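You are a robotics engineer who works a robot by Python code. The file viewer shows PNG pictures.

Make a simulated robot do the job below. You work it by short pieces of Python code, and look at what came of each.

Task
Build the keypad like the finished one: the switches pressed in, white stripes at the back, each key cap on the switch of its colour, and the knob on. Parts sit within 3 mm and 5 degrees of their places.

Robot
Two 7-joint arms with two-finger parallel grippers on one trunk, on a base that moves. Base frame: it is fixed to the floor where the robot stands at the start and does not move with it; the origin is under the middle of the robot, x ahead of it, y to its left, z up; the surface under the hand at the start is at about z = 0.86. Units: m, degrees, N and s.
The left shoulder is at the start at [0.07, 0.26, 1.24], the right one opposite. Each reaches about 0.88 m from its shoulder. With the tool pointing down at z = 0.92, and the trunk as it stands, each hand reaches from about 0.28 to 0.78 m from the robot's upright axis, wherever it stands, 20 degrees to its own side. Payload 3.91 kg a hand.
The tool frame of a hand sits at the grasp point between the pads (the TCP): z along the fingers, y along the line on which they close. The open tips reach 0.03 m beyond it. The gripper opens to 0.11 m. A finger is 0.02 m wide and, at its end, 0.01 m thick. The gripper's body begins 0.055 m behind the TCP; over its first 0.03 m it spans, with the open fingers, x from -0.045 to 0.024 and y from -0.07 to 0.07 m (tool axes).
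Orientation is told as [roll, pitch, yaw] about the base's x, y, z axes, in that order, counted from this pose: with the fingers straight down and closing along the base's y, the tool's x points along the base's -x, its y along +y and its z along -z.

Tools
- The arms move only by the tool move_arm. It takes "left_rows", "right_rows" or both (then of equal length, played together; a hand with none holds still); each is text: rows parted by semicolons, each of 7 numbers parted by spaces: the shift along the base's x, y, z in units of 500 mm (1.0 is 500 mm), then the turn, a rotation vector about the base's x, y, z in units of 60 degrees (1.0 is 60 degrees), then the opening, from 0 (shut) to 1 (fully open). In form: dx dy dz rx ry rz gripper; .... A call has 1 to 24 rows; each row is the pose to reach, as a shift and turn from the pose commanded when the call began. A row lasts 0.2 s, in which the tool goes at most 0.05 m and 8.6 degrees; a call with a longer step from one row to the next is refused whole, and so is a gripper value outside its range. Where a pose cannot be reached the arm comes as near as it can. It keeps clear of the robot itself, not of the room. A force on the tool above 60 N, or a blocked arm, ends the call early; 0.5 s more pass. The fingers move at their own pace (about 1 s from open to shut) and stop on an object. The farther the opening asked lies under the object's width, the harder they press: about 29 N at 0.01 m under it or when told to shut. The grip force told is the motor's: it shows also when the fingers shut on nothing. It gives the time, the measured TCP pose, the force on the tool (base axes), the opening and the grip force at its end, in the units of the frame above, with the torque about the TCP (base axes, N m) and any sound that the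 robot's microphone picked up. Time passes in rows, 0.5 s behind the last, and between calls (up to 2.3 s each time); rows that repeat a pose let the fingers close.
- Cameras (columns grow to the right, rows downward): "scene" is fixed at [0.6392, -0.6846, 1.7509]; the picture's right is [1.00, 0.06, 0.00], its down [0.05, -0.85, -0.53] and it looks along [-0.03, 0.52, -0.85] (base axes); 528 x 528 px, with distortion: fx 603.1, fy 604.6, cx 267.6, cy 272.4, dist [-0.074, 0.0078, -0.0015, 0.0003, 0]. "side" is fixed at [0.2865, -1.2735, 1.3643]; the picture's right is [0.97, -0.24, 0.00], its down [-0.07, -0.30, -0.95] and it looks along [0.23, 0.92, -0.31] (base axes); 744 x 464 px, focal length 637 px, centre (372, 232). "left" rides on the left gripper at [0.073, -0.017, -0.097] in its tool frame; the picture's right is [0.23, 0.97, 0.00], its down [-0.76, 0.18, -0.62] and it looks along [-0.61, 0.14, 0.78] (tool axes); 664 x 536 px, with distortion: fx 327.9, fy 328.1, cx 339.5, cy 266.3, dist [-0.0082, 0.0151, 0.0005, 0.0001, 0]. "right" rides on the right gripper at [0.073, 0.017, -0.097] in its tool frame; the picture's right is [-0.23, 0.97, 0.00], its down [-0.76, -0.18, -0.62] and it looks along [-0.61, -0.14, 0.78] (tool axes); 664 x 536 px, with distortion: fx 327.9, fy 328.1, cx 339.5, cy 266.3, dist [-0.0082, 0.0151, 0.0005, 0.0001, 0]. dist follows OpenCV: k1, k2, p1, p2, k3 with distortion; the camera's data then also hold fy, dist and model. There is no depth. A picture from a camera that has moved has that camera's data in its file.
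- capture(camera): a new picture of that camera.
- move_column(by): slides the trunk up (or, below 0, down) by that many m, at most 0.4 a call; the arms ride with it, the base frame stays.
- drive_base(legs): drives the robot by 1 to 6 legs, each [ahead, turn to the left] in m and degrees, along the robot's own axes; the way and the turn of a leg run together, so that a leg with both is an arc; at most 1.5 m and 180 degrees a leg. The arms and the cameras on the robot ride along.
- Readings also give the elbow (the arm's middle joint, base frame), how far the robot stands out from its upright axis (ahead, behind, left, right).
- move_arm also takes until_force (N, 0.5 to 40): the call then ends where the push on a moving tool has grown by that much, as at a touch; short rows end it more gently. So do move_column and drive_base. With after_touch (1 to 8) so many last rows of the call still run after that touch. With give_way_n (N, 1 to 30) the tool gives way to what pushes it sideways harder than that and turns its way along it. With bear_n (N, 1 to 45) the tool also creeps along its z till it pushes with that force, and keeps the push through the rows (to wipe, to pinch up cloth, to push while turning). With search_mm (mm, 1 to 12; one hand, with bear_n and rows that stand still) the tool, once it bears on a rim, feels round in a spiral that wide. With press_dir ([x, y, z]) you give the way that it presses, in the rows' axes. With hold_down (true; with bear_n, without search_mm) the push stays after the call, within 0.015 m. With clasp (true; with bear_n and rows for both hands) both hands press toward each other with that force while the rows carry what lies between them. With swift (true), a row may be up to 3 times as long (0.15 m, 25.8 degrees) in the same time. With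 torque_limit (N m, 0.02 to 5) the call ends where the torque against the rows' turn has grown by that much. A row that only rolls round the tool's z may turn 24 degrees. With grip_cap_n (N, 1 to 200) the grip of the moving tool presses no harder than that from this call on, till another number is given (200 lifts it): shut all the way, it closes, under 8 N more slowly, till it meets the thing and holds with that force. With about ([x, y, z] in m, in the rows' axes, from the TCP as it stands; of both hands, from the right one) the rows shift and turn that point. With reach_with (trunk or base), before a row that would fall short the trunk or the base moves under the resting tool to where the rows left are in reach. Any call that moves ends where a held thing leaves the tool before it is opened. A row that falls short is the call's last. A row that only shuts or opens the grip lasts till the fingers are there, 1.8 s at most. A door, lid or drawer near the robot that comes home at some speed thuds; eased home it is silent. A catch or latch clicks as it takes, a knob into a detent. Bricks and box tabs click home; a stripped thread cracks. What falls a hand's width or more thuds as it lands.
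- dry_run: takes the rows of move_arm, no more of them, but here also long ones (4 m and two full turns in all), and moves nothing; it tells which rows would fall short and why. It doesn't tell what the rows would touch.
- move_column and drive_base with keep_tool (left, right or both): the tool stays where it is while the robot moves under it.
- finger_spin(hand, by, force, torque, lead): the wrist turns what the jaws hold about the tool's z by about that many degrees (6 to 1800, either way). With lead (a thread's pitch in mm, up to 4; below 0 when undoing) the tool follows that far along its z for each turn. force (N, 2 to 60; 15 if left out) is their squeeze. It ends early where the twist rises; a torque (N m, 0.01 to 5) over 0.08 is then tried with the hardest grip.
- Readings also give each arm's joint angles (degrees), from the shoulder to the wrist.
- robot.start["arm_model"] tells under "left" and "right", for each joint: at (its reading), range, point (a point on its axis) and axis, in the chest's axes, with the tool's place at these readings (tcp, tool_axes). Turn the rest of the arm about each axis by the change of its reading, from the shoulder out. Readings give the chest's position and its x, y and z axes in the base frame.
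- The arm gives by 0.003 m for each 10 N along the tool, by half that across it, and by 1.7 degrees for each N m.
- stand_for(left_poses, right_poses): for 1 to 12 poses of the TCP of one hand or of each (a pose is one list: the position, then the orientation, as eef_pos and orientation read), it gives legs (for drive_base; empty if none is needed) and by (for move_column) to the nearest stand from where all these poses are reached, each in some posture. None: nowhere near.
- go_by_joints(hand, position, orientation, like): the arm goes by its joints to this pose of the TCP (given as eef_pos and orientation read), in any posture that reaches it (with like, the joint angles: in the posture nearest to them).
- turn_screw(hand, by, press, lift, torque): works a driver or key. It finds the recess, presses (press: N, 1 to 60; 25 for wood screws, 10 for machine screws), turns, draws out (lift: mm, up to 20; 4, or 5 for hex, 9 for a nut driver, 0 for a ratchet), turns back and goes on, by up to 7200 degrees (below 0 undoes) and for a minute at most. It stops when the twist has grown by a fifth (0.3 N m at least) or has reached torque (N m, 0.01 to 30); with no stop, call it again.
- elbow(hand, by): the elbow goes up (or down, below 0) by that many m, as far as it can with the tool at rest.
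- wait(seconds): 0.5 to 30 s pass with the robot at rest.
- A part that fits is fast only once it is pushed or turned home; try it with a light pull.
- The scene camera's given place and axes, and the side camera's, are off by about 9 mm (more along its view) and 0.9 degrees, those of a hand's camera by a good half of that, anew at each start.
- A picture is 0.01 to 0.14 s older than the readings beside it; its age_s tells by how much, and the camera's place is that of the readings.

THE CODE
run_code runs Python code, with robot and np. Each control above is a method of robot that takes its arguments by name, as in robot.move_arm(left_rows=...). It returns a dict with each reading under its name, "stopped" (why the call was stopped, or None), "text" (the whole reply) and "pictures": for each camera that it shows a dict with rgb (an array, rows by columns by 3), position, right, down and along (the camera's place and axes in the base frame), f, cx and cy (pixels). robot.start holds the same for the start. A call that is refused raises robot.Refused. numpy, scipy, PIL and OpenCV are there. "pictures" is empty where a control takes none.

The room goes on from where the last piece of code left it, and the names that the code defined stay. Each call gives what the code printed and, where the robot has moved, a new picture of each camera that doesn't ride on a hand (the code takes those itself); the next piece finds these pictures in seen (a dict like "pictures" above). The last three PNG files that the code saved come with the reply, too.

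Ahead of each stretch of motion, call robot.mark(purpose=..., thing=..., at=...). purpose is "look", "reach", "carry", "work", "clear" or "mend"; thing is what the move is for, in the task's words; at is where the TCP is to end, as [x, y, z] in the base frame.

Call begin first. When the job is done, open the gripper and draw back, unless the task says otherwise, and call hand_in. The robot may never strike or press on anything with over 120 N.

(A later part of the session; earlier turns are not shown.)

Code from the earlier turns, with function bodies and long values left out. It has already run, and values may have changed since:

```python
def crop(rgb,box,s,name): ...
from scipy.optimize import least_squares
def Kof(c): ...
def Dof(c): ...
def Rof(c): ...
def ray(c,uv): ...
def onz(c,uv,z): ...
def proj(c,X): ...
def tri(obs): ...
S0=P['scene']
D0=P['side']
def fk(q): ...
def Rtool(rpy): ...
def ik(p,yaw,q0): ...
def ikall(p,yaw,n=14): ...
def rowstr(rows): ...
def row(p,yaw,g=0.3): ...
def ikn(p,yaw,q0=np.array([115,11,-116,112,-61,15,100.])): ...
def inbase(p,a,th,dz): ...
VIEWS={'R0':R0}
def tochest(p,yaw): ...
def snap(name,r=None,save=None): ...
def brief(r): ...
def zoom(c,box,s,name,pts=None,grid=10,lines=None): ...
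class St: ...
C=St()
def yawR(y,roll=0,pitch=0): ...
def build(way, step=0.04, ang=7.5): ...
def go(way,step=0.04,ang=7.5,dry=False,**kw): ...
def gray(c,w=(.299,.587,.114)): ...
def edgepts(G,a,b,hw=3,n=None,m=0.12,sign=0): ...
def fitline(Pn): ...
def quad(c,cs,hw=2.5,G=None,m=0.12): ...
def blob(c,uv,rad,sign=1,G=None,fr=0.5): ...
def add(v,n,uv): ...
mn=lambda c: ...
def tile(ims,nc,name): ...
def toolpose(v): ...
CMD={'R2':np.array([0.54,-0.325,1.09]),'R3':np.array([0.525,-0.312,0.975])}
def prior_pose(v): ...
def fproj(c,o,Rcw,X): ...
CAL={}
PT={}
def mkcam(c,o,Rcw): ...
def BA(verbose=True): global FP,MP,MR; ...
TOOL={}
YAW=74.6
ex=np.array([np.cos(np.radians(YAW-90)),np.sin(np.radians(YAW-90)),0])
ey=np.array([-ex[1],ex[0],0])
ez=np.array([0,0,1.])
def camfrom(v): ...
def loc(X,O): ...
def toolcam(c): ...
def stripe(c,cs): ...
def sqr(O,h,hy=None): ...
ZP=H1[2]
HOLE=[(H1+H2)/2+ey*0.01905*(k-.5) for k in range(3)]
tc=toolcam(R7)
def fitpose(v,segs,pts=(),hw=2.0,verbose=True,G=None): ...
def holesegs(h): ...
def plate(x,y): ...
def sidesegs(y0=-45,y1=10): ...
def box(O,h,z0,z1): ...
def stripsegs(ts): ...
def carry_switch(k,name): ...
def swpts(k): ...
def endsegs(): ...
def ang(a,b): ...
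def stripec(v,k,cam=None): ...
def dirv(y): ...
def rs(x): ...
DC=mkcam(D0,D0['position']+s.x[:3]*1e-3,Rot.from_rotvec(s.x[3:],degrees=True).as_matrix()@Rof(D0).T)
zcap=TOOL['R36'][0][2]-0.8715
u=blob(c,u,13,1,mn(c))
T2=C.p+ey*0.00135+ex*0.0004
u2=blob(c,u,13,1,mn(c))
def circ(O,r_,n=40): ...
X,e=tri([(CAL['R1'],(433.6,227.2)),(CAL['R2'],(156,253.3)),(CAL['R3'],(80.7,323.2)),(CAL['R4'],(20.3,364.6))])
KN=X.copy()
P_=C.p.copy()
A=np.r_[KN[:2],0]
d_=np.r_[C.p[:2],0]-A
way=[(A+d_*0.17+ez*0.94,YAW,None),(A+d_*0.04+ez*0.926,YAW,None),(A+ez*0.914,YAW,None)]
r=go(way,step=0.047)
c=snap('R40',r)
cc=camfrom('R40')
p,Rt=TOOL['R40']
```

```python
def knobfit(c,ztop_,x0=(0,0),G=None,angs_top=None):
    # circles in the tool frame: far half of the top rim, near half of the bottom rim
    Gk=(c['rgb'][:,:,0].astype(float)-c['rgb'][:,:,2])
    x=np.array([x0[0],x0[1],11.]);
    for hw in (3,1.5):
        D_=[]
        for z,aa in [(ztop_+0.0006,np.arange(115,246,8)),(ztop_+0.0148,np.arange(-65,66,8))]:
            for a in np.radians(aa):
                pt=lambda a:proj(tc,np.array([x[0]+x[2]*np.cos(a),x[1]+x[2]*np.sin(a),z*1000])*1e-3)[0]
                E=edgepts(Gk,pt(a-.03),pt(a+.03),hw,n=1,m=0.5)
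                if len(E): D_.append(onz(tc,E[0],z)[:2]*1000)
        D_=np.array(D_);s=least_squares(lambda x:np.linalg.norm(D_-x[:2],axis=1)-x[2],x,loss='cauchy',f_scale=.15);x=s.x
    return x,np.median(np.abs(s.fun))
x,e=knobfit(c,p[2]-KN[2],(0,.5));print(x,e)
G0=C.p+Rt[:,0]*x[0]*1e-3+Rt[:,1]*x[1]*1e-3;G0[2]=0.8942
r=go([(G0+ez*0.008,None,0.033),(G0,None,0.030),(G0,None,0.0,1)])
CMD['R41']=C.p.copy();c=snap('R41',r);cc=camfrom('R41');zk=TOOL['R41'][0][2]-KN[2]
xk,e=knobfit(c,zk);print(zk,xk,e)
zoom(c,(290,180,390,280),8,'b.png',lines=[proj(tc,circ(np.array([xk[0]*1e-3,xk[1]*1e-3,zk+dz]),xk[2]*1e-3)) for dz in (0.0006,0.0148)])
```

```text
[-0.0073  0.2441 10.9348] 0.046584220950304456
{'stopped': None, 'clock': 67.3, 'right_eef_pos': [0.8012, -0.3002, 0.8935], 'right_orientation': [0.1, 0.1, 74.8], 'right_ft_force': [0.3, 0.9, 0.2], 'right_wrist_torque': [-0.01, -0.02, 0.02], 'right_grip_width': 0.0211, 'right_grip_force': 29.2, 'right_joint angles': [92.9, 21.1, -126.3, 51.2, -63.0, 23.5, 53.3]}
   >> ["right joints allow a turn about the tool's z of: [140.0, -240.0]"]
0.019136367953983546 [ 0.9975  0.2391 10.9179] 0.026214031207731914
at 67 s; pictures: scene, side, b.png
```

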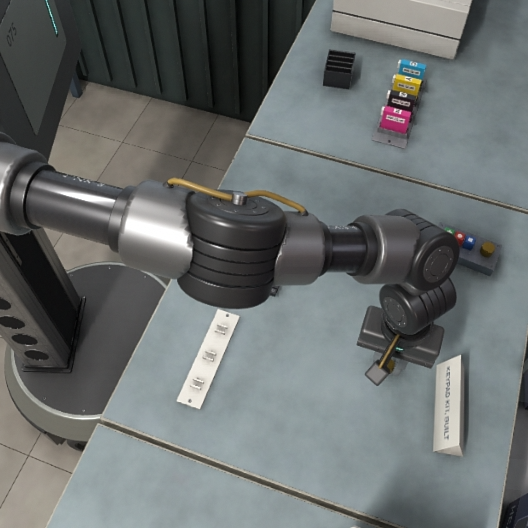

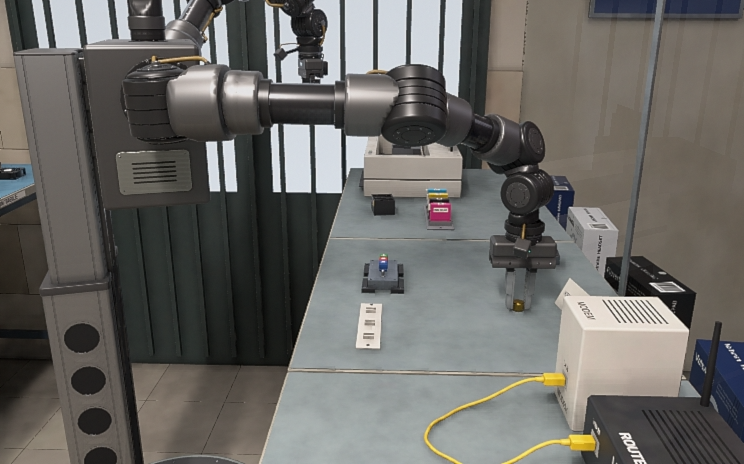

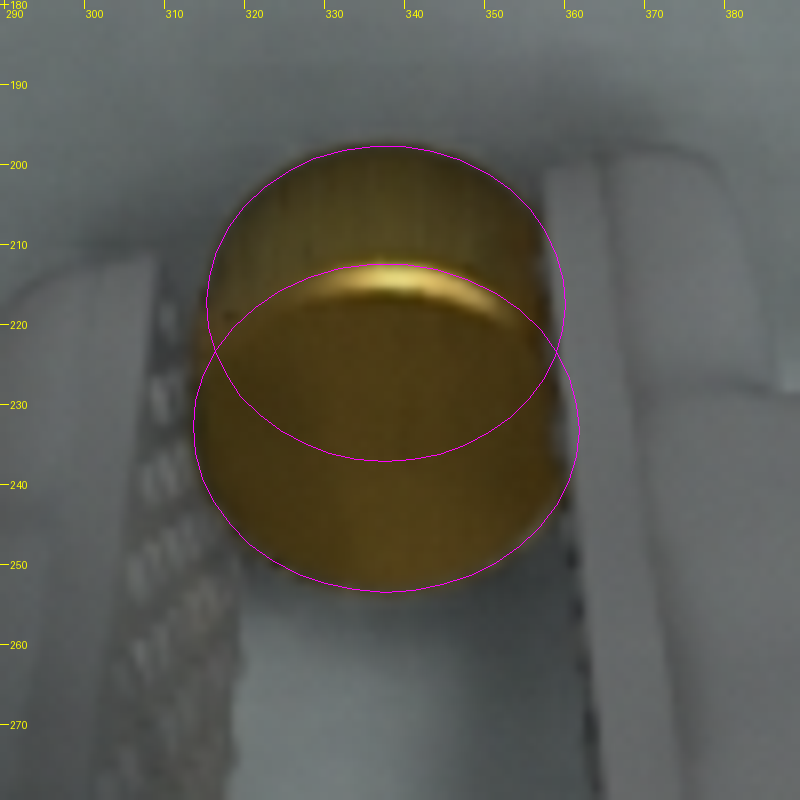

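```python
for dz in (0,0.0007,0.0014): print(dz,knobfit(c,zk+dz))
SH=PT['sh'].copy()
T=SH+ey*0.0004;T[2]=0.9305
robot.mark(purpose='carry',thing='knob',at=[T[0],T[1],0.9185])
d_=np.r_[(G0-T)[:2],0]
way=[(G0+ez*0.012,None,None),(G0+ez*0.036-d_*0.09,None,None),(T+d_*0.11+ez*0.013,YAW,None),(T+d_*0.02+ez*0.006,YAW,None),(T,YAW,None)]
r=go(way,step=0.047)
c=snap('R42',r);camfrom('R42')
p,Rt=fitpose('R42',sidesegs(-54,10)[:2]+sidesegs(-54,10)[3:5]+endsegs());print(loc(p,SH),(p-C.p)*1000)
for dz in (0,0.0007,0.0014):
    xk,e=knobfit(c,zk+dz);print(xk,e,'knob top vs shaft top',loc(p+Rt@np.array([xk[0]*1e-3,xk[1]*1e-3,zk+dz]),SH))
zoom(c,(250,110,420,300),5,'b.png',pts=proj(CAL['R42'],[PT[n] for n in ['sh','pA','pB','k1','k2']]+[h+ez*.0185 for h in HOLE]))
```

```text
0 (array([ 0.9975,  0.2391, 10.9179]), np.float64(0.026214031207731914))
0.0007 (array([ 0.5861,  0.1394, 10.9948]), np.float64(0.028918393281125))
0.0014 (array([ 0.1734,  0.0416, 11.0704]), np.float64(0.03333486941924502))
{'stopped': None, 'clock': 69.6, 'right_eef_pos': [0.5863, -0.1391, 0.9307], 'right_orientation': [0.1, 0.0, 74.5], 'right_ft_force': [0.3, 0.3, -0.1], 'right_wrist_torque': [0.0, -0.01, 0.02], 'right_grip_width': 0.021, 'right_grip_force': 29.0, 'right_joint angles': [97.4, 23.7, -110.4, 115.2, -71.4, -1.0, 108.5]}
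   >> ["right joints allow a turn about the tool's z of: [60.0, -280.0]"]
R42 tool [ 0.5874 -0.1398  0.9303] d [ 0.87 -0.72 -0.46 -0.    0.   -0.  ] sd [0.08 0.09 0.18] med res 0.061528479375852575
[ 0.58  0.05 37.04] [ 0.4666 -0.4875 -0.2031]
[ 1.0137  0.2516 11.0127] 0.09070537077434526 knob top vs shaft top [ 0.29 -0.98 17.91]
[ 0.6011  0.1563 11.0896] 0.08674167798572885 knob top vs shaft top [ 0.38 -0.57 17.21]
[ 0.1886  0.0609 11.1656] 0.09351355571230258 knob top vs shaft top [ 0.48 -0.16 16.5 ]
at 70 s; pictures: scene, side, b.png
```

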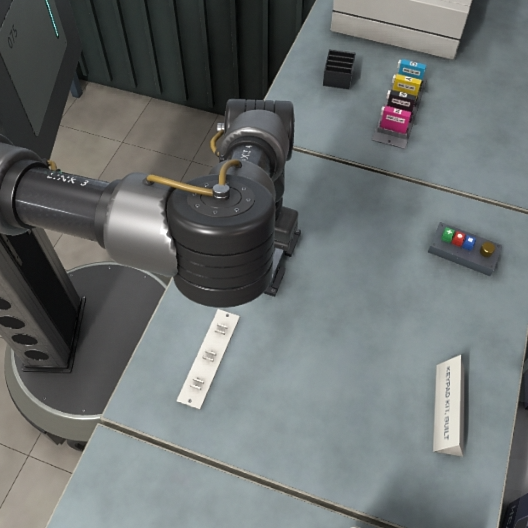

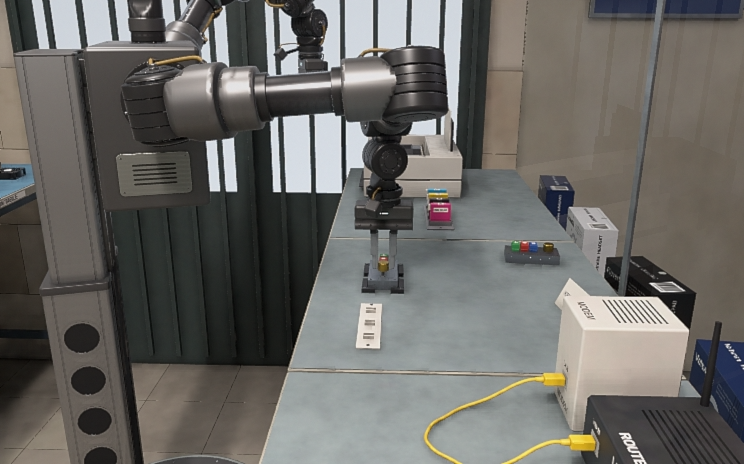

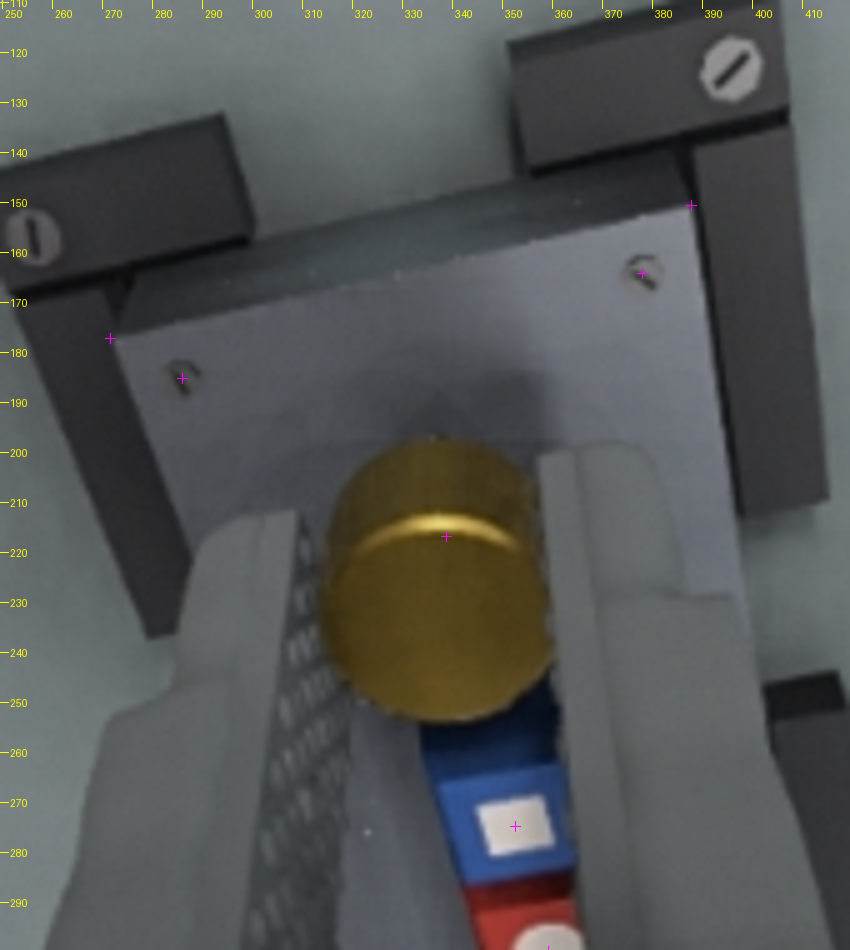

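```python
robot.mark(purpose='work',thing='knob',at=[SH[0],SH[1],0.9185])
T2=C.p+ey*0.00045-ex*0.0004
r=go([(T2-ez*0.001,None,None),(T2-ez*0.0165,None,None,5)],until_force=17)
c=snap('R43',r);camfrom('R43')
p,Rt=fitpose('R43',sidesegs(-54,10)[:1]+sidesegs(-54,10)[3:5]+endsegs());print(loc(p,SH),(p-C.p)*1000)
xk,e=knobfit(c,zk+.0008);print(xk,e,'knob top vs shaft top',loc(p+Rt@np.array([xk[0]*1e-3,xk[1]*1e-3,zk+.0008]),SH))
zoom(c,(250,110,420,300),5,'b.png',pts=proj(CAL['R43'],[PT[n] for n in ['pA','pB','k1','k2']]+[h+ez*.0185 for h in HOLE]))
zoom(seen['side'] if False else robot.capture(camera='side')['pictures']['side'],(355,240,415,300),12,'a.png')
```

```text
{'stopped': None, 'clock': 71.1, 'right_eef_pos': [0.5865, -0.1386, 0.9189], 'right_orientation': [-0.1, 0.1, 74.7], 'right_ft_force': [1.9, -0.6, 10.7], 'right_wrist_torque': [0.01, 0.02, -0.01], 'right_grip_width': 0.021, 'right_grip_force': 29.0, 'right_joint angles': [95.8, 23.5, -110.9, 114.3, -70.9, -2.7, 107.7]}
   >> ["right joints allow a turn about the tool's z of: [60.0, -280.0]", 'heard: snap']
R43 tool [ 0.5869 -0.139   0.9183] d [ 0.11 -0.34 -0.45  0.    0.01 -0.03] sd [0.07 0.09 0.19] med res 0.07228319698303098
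[-0.08  0.69 25.06] [ 0.2683 -0.2374  4.3192]
[ 0.5471  0.0808 11.0268] 0.061703135946803656 knob top vs shaft top [-0.13  0.14  5.13]
at 71 s; pictures: scene, side, b.png, a.png
```

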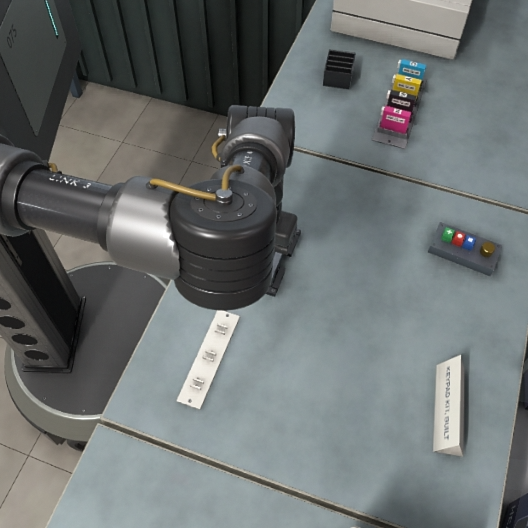

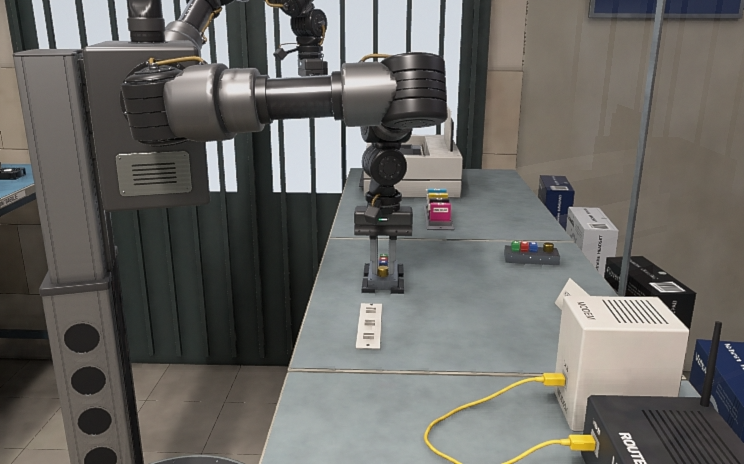

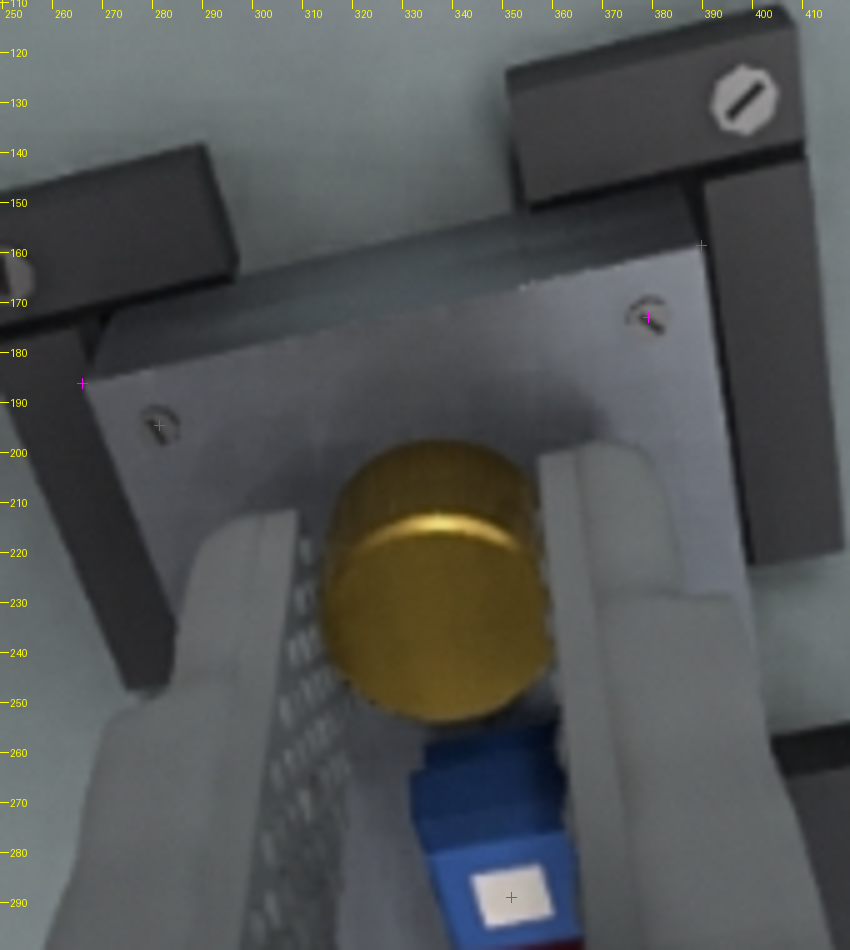

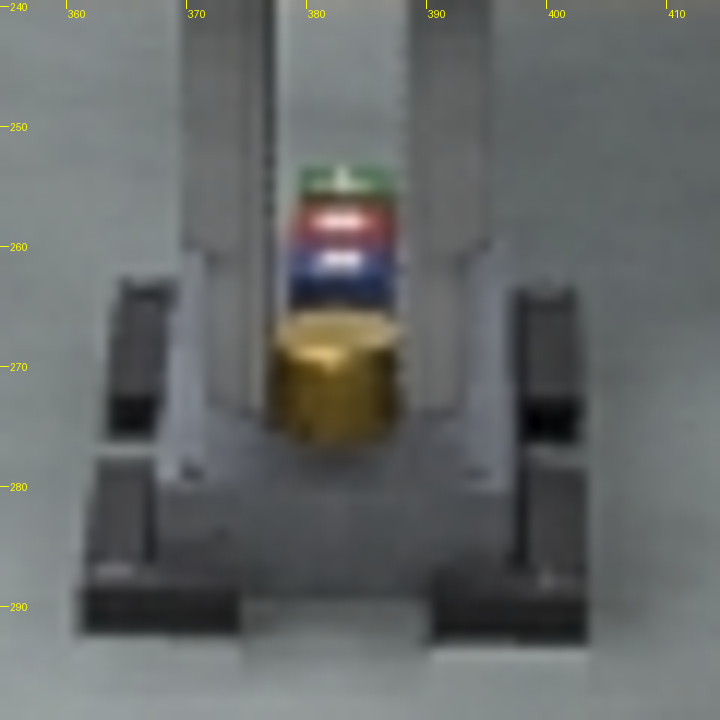

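```python
P_=C.p.copy();E_=P_+ez*0.125-ey*0.09
robot.mark(purpose='clear',thing='knob',at=E_.tolist())
way=[(P_+ez*0.002,None,0.033),(P_+ez*0.002,None,0.037),(P_+ez*0.016,None,0.045),(P_+ez*0.045-ey*0.01,None,0.06),(E_,None,0.11,4)]
r=go(way)
c=snap('R44',r);cc=camfrom('R44')
p,Rt=fitpose('R44',sidesegs(-54,10)[:5]+endsegs());cc=CAL['R44']
for k in range(3):
    ug=blob(c,proj(cc,HOLE[k]+ez*.0183)[0],5,1,mn(c));print(k,loc(onz(cc,ug,ZP+.0183),HOLE[k]))
u0=proj(cc,HOLE[0])[0].astype(int)
zoom(c,(u0[0]-60,u0[1]-70,u0[0]+60,u0[1]+60),7,'a.png')
S=robot.capture(camera='scene')['pictures']['scene'];D=robot.capture(camera='side')['pictures']['side']
tile([zoom(S,(220,205,320,305),6,None),zoom(S,(415,200,515,300),6,None),zoom(D,(345,235,420,305),8,None),zoom(D,(495,220,570,290),8,None)],2,'b.png')
```

```text
{'stopped': None, 'clock': 73.4, 'right_eef_pos': [0.562, -0.226, 1.0382], 'right_orientation': [-0.1, -0.2, 74.7], 'right_ft_force': [-0.5, -0.4, 0.1], 'right_wrist_torque': [-0.01, -0.01, 0.01], 'right_grip_width': 0.11, 'right_grip_force': 0.0, 'right_joint angles': [117.1, 37.9, -114.9, 129.3, -70.7, 11.5, 107.0]}
   >> ["right joints allow a turn about the tool's z of: [60.0, -280.0]"]
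R44 tool [ 0.5619 -0.2274  1.0383] d [-0.09 -1.15 -0.01 -0.01  0.    0.01] sd [0.24 0.32 0.47] med res 0.0781415267191475
0 [-0.06  0.11 18.31]
1 [-0.18 -0.   18.31]
2 [-0.05  0.07 18.31]
at 73 s; pictures: scene, side, a.png, b.png
```

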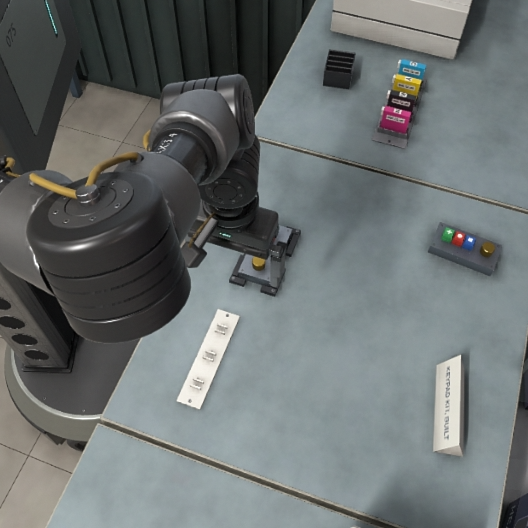

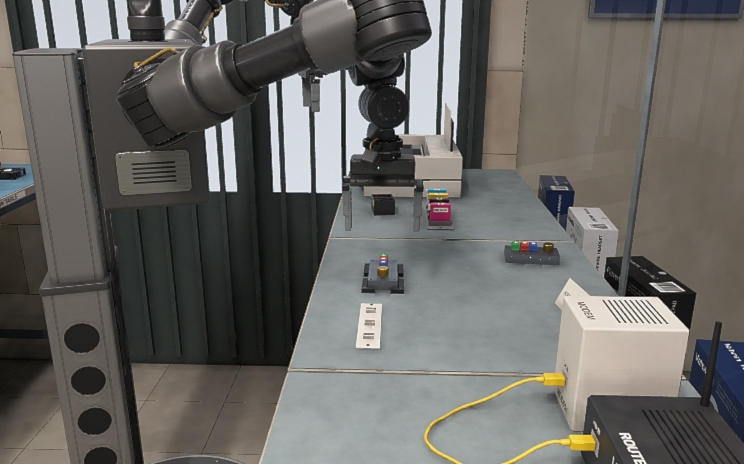

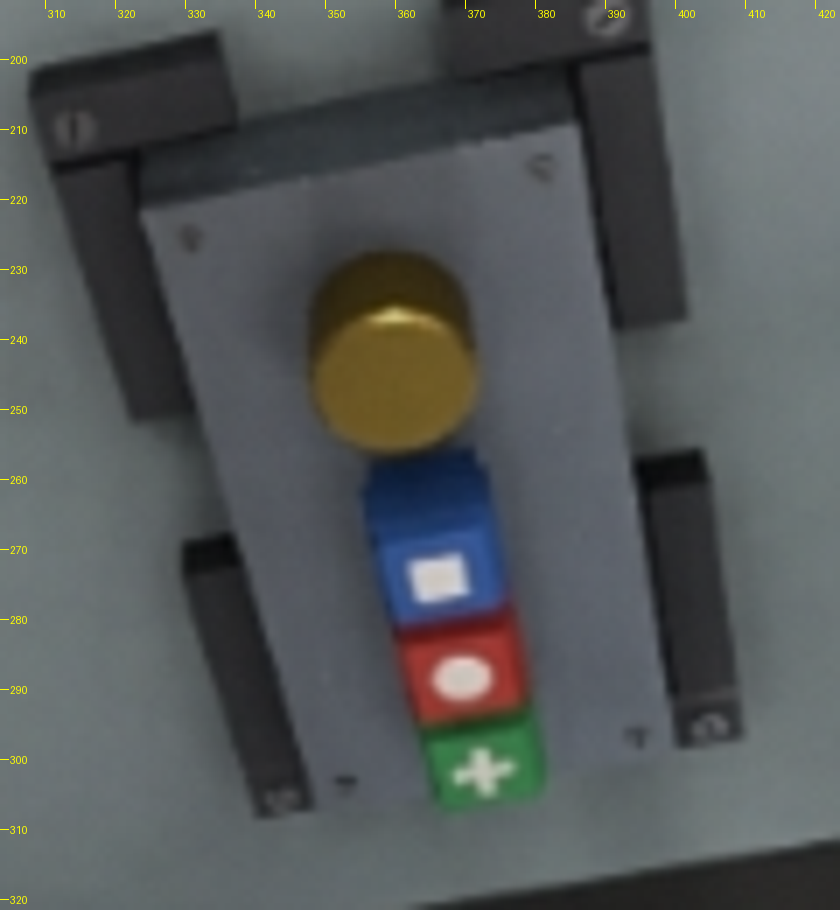

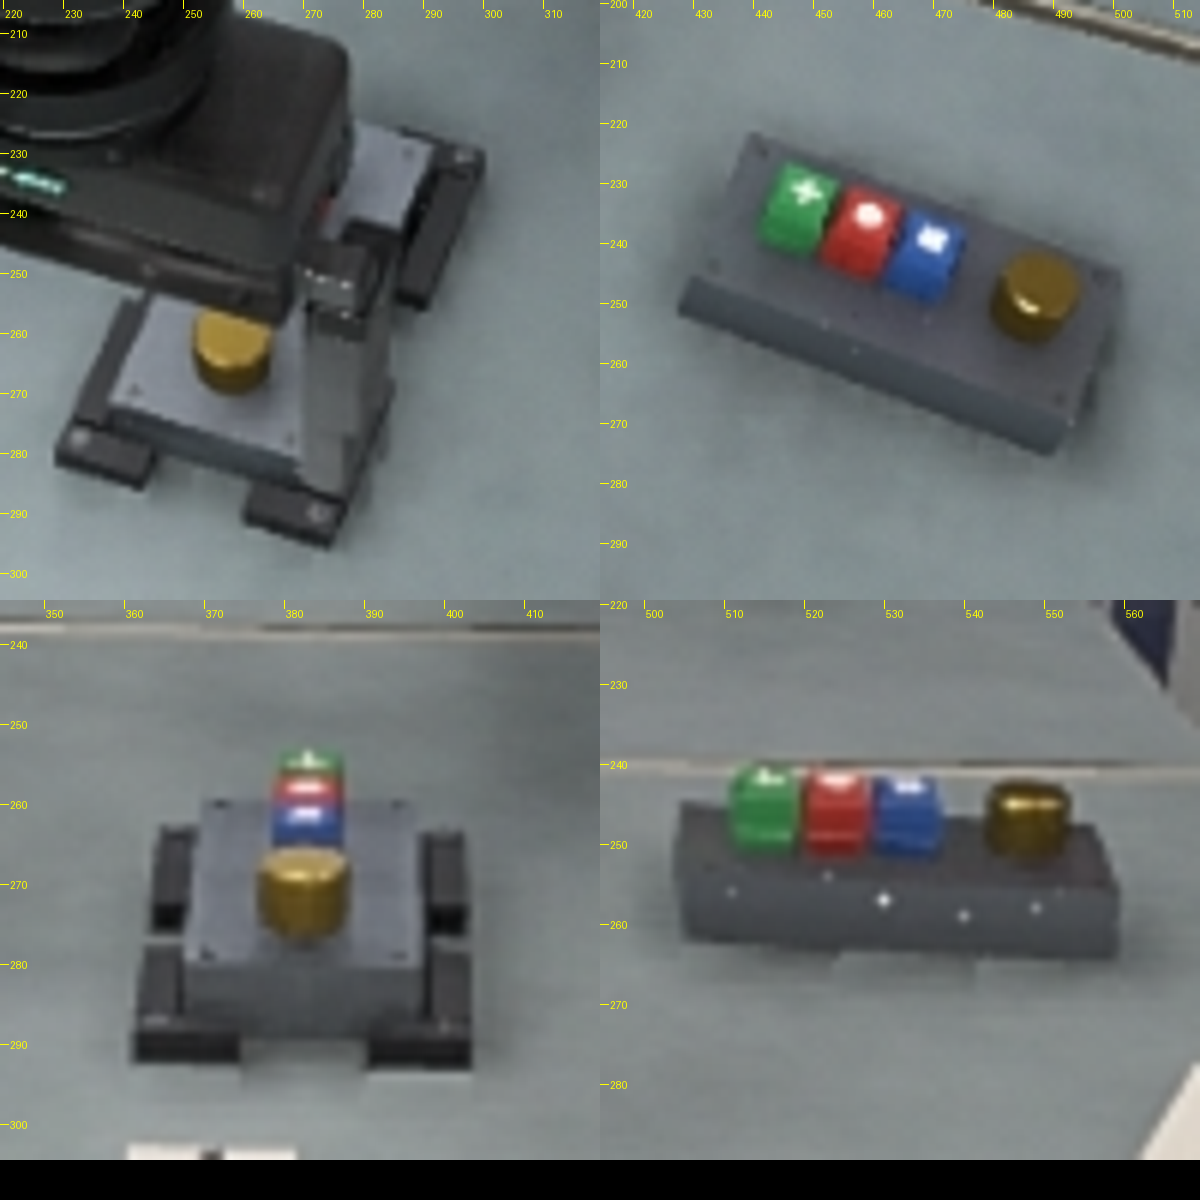

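Request:
hand_in()

```text
Handed in.
```

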